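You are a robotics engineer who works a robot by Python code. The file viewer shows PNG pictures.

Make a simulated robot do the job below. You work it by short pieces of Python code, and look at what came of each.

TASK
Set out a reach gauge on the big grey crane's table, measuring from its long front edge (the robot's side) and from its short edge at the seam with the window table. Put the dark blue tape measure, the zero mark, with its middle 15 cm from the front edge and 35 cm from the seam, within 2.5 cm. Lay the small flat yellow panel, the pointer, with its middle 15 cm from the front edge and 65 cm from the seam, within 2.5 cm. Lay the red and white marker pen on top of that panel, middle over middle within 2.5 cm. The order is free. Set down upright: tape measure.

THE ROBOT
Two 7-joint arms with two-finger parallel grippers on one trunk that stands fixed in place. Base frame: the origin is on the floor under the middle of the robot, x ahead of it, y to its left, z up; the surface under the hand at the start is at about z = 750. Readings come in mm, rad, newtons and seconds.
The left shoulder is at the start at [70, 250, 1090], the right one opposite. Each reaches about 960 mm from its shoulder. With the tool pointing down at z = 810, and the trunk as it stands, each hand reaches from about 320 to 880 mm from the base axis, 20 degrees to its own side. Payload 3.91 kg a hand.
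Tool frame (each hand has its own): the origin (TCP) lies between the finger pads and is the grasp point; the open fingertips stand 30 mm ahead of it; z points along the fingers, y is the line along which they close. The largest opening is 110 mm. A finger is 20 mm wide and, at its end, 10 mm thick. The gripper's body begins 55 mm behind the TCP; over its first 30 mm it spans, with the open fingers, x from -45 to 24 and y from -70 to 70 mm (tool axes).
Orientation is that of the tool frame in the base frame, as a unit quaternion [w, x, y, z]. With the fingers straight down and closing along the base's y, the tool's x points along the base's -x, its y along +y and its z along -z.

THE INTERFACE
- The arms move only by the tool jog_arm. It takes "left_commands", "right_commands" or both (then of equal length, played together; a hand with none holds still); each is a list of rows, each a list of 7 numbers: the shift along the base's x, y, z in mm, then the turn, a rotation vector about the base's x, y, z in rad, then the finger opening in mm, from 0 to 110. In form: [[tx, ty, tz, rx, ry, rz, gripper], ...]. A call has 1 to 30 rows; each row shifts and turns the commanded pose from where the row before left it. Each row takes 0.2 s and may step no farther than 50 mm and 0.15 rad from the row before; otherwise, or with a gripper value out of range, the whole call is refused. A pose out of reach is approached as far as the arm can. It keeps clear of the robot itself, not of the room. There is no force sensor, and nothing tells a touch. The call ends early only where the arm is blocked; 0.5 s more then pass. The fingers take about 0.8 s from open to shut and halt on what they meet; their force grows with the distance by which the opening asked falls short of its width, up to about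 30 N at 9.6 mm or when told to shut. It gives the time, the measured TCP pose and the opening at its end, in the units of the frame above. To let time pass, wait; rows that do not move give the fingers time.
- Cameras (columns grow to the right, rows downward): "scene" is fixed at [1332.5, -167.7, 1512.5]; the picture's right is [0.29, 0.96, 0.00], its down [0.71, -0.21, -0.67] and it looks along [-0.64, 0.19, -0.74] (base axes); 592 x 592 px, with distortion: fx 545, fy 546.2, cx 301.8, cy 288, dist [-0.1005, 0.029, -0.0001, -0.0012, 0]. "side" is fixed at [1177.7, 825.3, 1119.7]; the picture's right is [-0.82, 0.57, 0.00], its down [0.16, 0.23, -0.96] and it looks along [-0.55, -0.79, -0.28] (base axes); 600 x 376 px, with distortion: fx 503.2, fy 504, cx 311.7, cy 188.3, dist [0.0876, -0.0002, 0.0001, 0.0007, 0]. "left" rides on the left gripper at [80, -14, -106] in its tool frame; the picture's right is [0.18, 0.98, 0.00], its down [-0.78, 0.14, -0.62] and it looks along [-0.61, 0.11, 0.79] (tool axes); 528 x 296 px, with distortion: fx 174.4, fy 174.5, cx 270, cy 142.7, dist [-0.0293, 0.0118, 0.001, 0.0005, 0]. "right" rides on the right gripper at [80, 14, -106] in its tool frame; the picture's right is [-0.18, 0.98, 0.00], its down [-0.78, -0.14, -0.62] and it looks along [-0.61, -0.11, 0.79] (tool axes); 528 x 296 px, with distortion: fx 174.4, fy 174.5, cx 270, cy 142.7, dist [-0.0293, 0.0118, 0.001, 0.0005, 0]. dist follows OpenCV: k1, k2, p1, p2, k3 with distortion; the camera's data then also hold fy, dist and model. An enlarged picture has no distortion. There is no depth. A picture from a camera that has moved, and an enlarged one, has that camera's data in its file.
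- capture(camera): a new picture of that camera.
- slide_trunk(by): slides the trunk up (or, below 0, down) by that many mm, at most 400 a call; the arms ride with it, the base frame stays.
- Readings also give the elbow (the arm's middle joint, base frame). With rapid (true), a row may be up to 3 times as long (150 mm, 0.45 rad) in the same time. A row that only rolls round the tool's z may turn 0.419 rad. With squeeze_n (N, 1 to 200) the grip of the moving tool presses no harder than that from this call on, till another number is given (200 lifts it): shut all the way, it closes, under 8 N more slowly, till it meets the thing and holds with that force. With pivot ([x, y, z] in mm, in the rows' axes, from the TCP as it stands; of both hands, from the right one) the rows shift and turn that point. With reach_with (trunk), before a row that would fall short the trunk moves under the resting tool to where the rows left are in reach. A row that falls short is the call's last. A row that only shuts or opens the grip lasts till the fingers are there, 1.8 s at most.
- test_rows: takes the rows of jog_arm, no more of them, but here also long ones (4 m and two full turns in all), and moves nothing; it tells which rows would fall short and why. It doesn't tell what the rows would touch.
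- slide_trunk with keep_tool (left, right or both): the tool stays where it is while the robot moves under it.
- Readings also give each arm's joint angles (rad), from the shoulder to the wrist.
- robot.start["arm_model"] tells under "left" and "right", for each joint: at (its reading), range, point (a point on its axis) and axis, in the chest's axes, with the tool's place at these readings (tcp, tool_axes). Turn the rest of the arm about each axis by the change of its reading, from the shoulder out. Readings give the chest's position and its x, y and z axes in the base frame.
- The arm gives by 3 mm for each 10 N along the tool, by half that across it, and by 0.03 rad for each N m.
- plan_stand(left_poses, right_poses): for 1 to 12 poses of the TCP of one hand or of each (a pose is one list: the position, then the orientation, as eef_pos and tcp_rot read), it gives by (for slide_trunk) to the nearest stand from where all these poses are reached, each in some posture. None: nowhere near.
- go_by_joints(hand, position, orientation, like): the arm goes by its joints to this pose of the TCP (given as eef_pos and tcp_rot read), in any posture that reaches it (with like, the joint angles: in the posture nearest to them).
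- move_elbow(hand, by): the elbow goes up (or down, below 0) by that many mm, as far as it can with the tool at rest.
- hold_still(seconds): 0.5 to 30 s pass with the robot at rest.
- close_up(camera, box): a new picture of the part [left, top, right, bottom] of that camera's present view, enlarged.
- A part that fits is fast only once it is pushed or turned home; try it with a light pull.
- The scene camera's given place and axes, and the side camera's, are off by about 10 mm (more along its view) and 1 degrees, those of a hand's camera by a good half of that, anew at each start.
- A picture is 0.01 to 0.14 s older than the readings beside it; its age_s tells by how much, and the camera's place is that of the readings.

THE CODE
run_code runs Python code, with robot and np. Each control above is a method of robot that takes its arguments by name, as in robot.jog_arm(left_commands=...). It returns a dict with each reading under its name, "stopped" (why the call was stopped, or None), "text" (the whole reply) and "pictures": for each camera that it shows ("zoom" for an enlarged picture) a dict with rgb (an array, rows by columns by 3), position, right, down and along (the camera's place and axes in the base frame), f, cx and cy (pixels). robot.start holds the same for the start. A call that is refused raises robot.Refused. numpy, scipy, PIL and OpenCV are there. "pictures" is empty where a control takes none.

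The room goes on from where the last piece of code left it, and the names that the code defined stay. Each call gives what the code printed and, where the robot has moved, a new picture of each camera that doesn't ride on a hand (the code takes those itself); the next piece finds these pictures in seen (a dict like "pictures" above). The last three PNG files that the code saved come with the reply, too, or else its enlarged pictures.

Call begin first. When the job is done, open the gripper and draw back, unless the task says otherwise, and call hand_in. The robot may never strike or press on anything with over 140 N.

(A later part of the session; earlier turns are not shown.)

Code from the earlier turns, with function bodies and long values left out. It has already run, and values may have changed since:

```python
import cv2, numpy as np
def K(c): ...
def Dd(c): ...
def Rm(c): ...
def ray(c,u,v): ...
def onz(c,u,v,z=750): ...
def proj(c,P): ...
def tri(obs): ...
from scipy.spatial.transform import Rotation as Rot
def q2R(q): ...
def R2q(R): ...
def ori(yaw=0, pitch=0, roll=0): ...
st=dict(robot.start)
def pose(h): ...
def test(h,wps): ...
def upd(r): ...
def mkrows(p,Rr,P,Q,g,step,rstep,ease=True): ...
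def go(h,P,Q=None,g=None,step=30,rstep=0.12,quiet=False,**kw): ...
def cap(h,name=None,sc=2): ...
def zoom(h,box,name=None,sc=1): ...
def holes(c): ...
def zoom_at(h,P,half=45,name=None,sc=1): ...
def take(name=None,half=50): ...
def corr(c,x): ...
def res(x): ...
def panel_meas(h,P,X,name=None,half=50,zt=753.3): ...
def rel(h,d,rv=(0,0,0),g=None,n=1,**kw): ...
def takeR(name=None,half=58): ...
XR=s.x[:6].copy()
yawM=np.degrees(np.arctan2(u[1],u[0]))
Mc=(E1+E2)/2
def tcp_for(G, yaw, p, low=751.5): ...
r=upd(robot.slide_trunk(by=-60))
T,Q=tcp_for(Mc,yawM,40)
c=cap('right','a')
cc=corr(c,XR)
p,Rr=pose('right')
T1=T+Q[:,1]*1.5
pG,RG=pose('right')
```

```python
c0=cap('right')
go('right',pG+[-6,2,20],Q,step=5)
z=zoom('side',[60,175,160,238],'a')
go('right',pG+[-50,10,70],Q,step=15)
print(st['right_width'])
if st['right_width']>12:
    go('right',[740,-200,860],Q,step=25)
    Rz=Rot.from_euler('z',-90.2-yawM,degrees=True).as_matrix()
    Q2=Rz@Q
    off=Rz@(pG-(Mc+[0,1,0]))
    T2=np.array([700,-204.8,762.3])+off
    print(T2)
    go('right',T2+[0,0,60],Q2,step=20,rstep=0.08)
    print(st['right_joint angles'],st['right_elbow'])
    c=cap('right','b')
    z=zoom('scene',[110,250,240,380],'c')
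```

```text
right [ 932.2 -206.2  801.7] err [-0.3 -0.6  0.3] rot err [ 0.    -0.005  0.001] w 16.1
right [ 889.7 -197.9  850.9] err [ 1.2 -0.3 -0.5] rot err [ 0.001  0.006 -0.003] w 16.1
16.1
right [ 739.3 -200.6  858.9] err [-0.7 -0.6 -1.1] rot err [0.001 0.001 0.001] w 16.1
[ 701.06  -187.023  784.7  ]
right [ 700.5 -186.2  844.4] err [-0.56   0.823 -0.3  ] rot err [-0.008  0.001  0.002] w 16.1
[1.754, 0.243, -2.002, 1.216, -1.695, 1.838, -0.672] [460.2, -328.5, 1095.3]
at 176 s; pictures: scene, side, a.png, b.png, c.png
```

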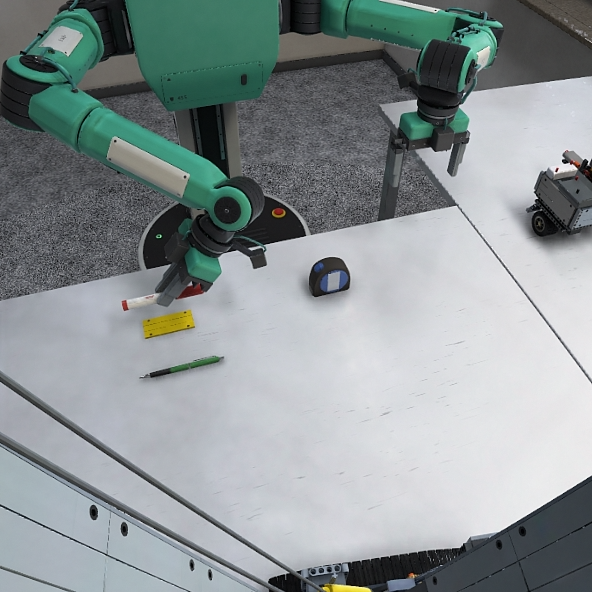

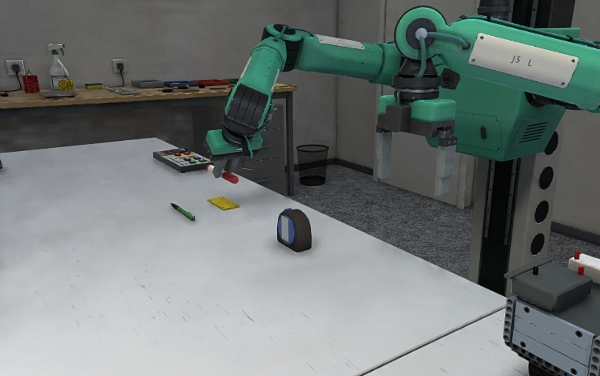

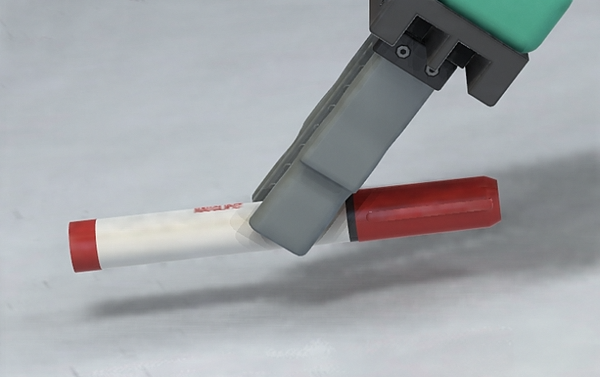

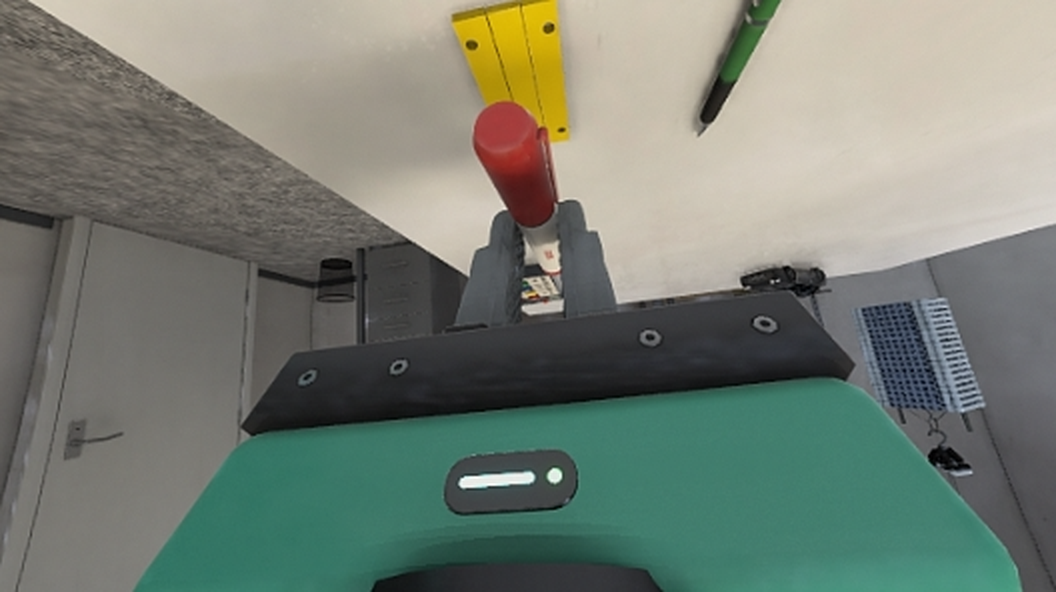

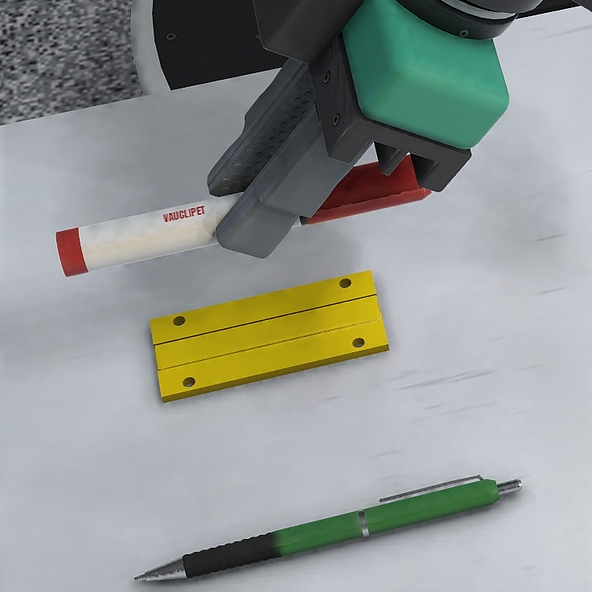

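```python
T2[0]=700.3
go('right',T2+[0,0,20],Q2,step=10)
go('right',T2+[0,0,5],Q2,step=4)
c=cap('right','a')
z=zoom('scene',[115,270,225,380],'b')
z=zoom('side',[180,170,270,227],'c')
```

```text
right [ 700.9 -187.8  806. ] err [ 0.6   -0.777  1.3  ] rot err [-0.002  0.001  0.002] w 16.1
right [ 700.3 -186.9  787.8] err [ 0.     0.123 -1.9  ] rot err [ 0.005 -0.004 -0.007] w 16.1
at 180 s; pictures: scene, side, a.png, b.png, c.png
```

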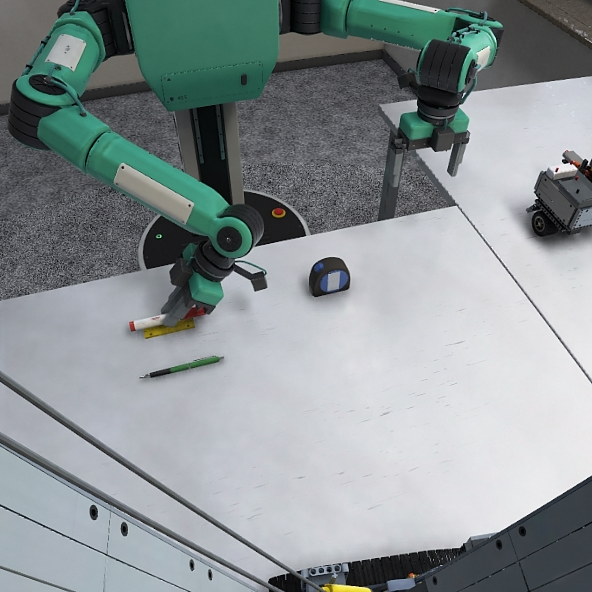

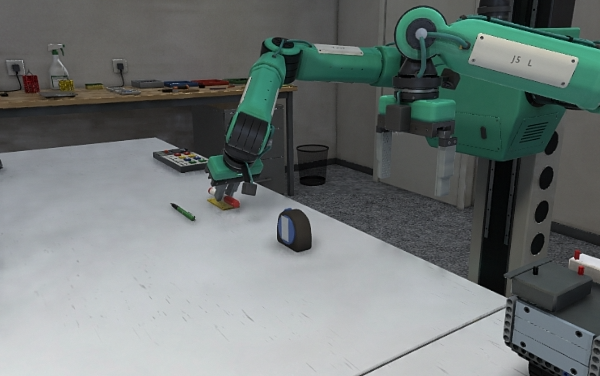

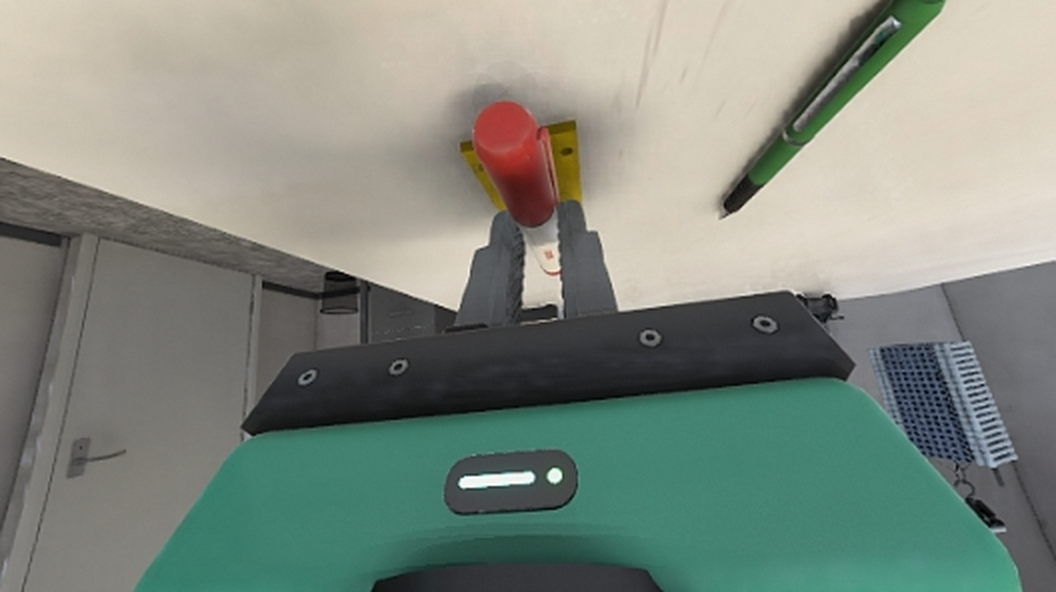

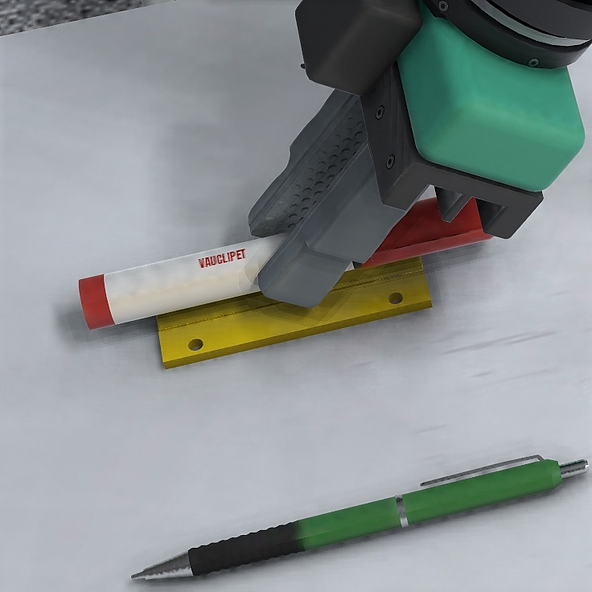

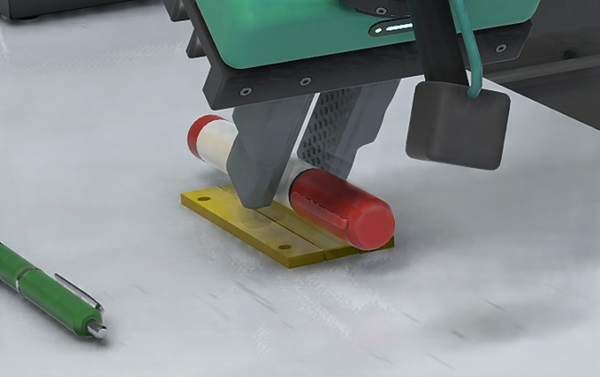

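```python
rel('right',[0.4,0,-2],n=2)
rel('right',[0,0,-1.2],n=2)
rel('right',[0,0,-0.6],n=2)
z=zoom('side',[195,183,255,221],'a')
for g in (16,19,22): rel('right',[0,0,0],g=g,n=2)
upd(robot.hold_still(seconds=2))
z=zoom('side',[195,183,255,221],'b')
c=cap('right','c')
```

```text
right [ 700.4 -187.4  786.7] tool z [-0.006 -0.636 -0.772] w 16.1 None
right [ 701.7 -186.8  787.9] tool z [-0.003 -0.636 -0.772] w 16.1 None
right [ 700.4 -187.6  785.7] tool z [-0.006 -0.636 -0.772] w 16.1 None
right [ 700.5 -187.5  786. ] tool z [-0.009 -0.641 -0.768] w 16.4 None
right [ 700.8 -187.2  785.7] tool z [-0.01  -0.638 -0.77 ] w 18.8 None
right [ 700.5 -187.2  785.8] tool z [-0.01  -0.64  -0.769] w 22.0 None
at 186 s; pictures: scene, side, a.png, b.png, c.png
```

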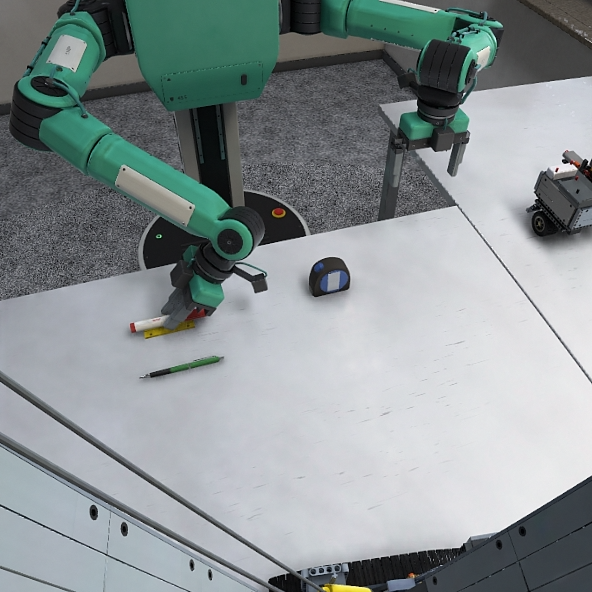

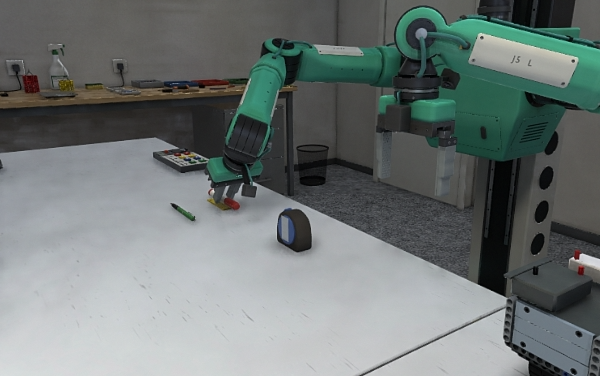

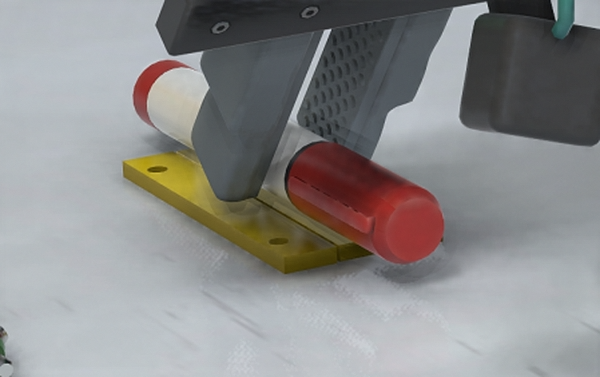

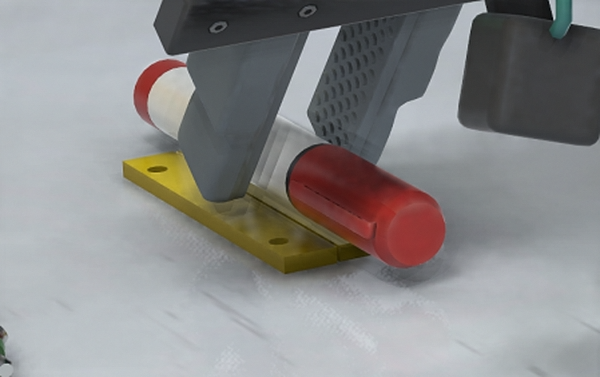

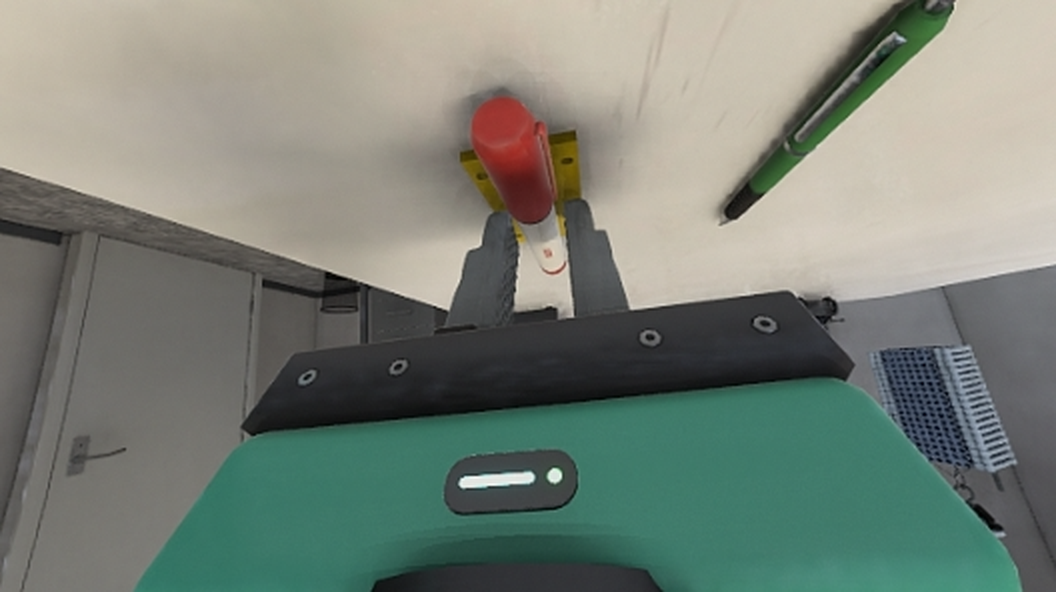

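```python
rel('right',[0,0,1],g=32,n=2);rel('right',[0,0,0],g=50,n=2)
p,Rr=pose('right')
go('right',p+[0,0,40],Rr,step=8)
go('right',p+[0,0,100],Rr,step=20)
go('right',[700,-230,890],ori(-90),g=110,rstep=0.08)
_,zA=zoom_at('right',[700,-205,760],75,'a',2)
cA=cap('right','b')
z=zoom('scene',[115,270,225,380],'c')
```

```text
right [ 700.1 -186.2  787.6] tool z [-0.007 -0.641 -0.768] w 31.5 None
right [ 699.8 -186.2  787.9] tool z [-0.004 -0.636 -0.772] w 50.0 None
right [ 700.8 -185.9  826.1] err [ 1.   0.3 -1.8] rot err [0. 0. 0.] w 50.0
right [ 699.5 -186.   888.8] err [-0.3  0.2  0.9] rot err [0. 0. 0.] w 50.0
right [ 699.8 -231.2  889.2] err [-0.2 -1.2 -0.8] rot err [-0.001  0.001  0.003] w 110.0
at 195 s; pictures: scene, side, a.png, b.png, c.png
```

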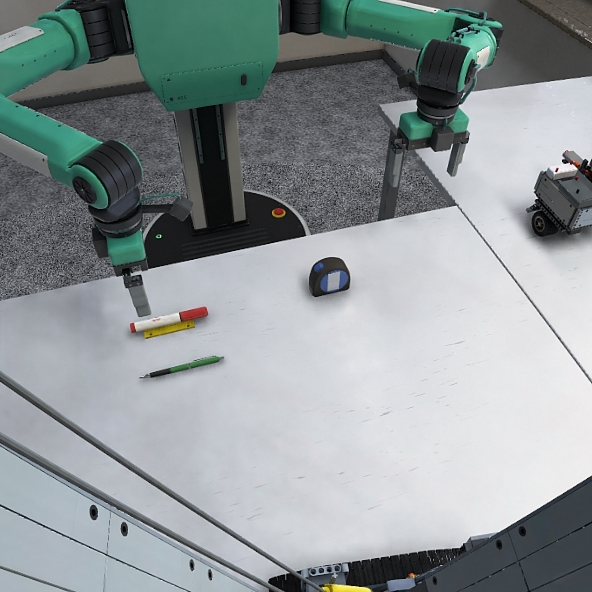

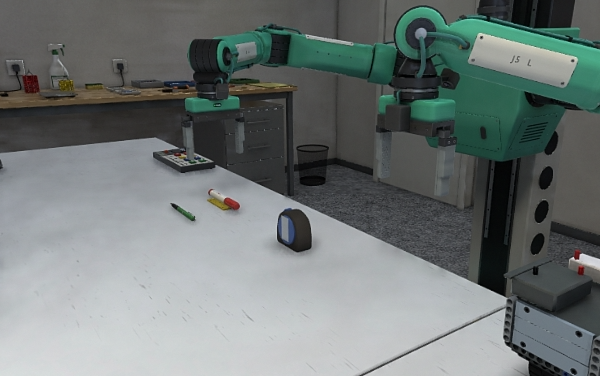

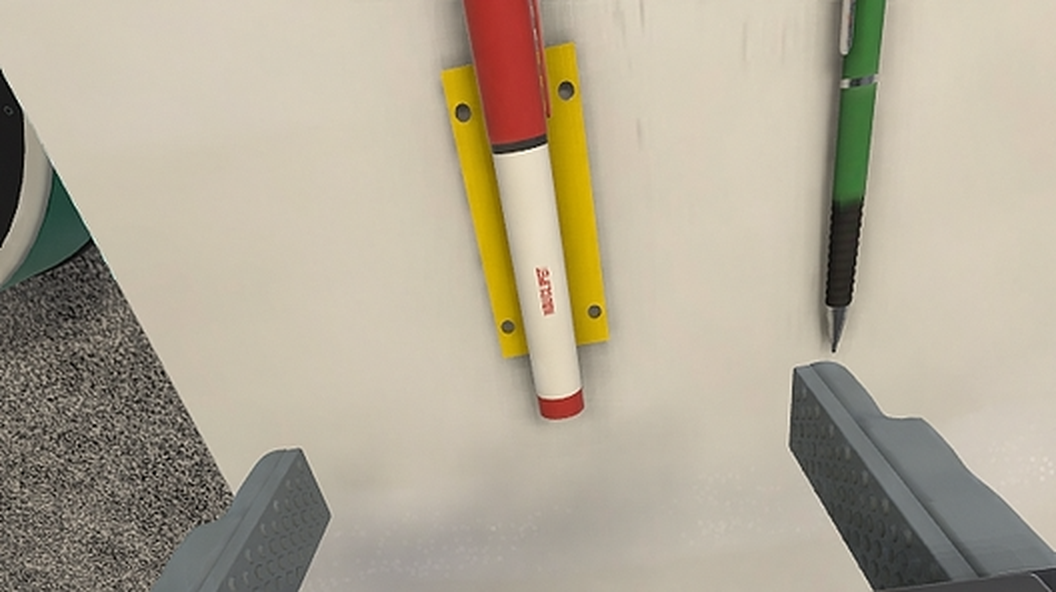

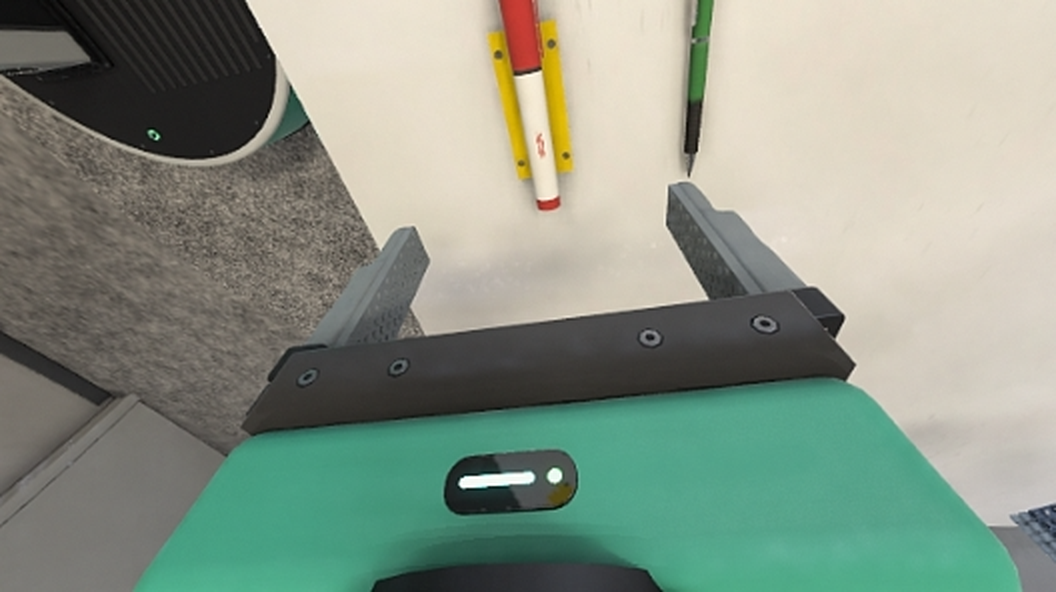

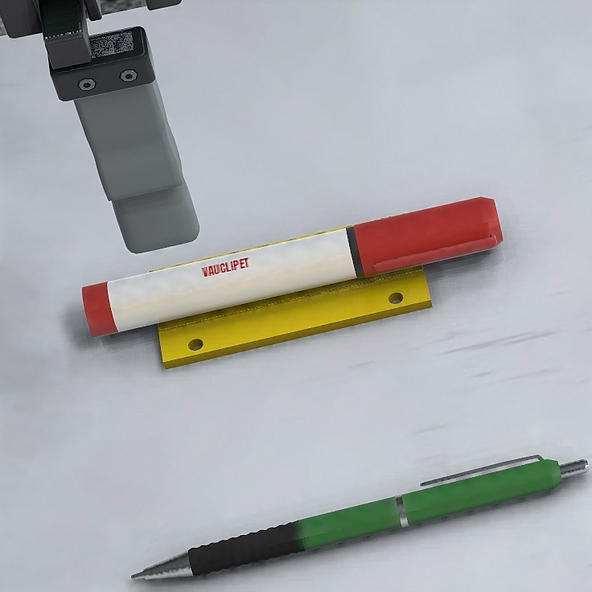

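```python
c=corr(zA,XR)
hs=np.array([onz(c,u/2,v/2,753.3) for u,v in [(463,112),(566,90),(507,327),(594,312)]]);pm=hs.mean(0)
e=onz(c,562/2,417/2,771); ring=onz(c,521/2,148/2,771); d=(ring-e)/np.linalg.norm(ring-e)
c=corr(cA,XR); fe=[onz(c,u/2,v/2) for u,v in [(246,0),(310,120),(370,234)]]
print('panel',pm,'marker middle',e+d*68.5,'front',fe)
go('right',[600,-330,950],ori(0))
upd(robot.slide_trunk(by=60))
sA=cap('scene')
upd(robot.hold_still(seconds=8))
sB=cap('scene')
for nm,(u0,v0,u1,v1) in dict(marker=(120,300,215,345),tape=(300,250,360,302)).items():
    print(nm,'change',np.abs(sA['rgb'][v0:v1,u0:u1].astype(float)-sB['rgb'][v0:v1,u0:u1]).mean())
cL=cap('left','a')
z=zoom('scene',[110,200,480,570],'b')
z=zoom('side',[140,135,340,261],'c')
```

```text
panel [ 701.141 -205.369  753.3  ] marker middle [ 701.536 -198.875  771.   ] front [array([ 555.454, -123.032,  750.   ]), array([ 554.448, -185.165,  750.   ]), array([ 552.916, -272.548,  750.   ])]
right [ 600.9 -330.3  949.3] err [ 0.9 -0.3 -0.7] rot err [-0.002 -0.002  0.004] w 110.0
marker change 2.7430019493177387
tape change 2.558653846153846
at 208 s; pictures: scene, side, a.png, b.png, c.png
```

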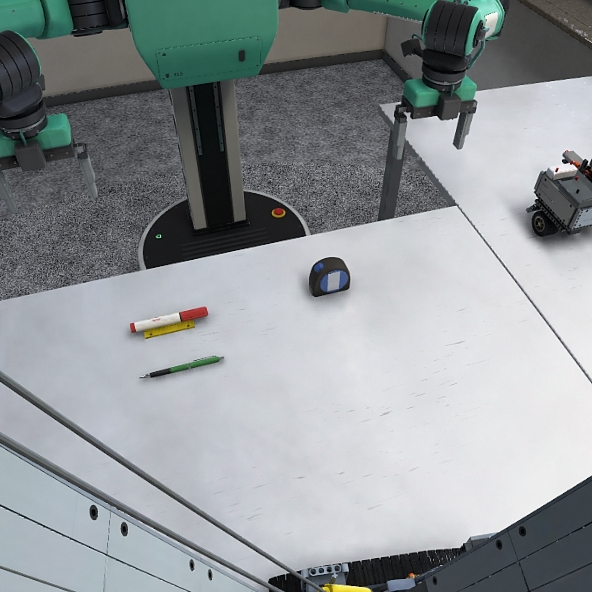

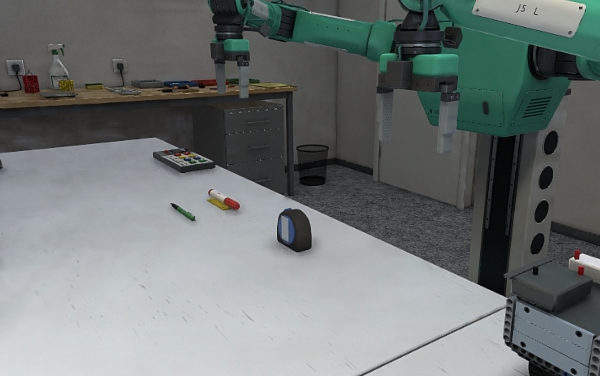

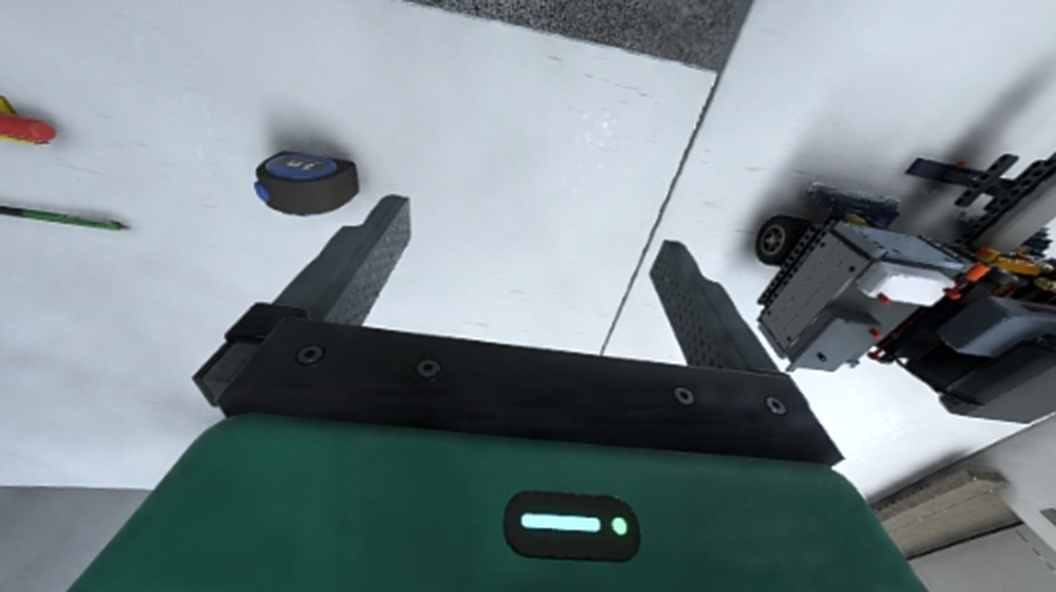

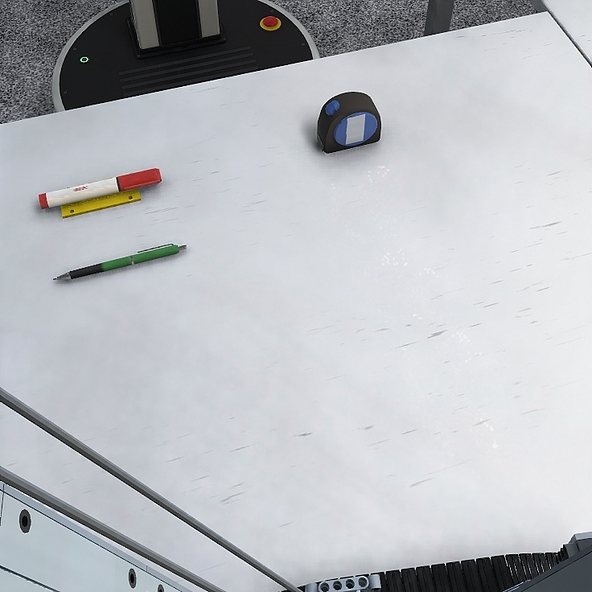

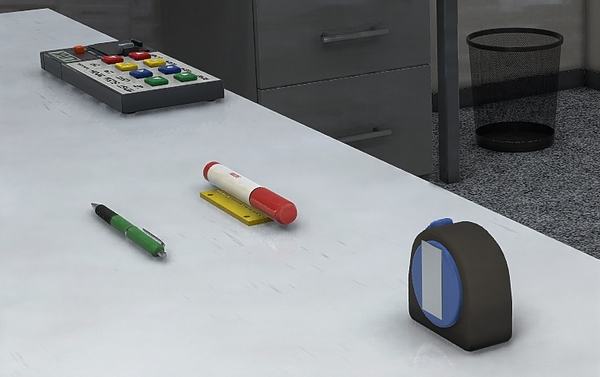

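Request:
hand_in()

```text
Handed in.
```

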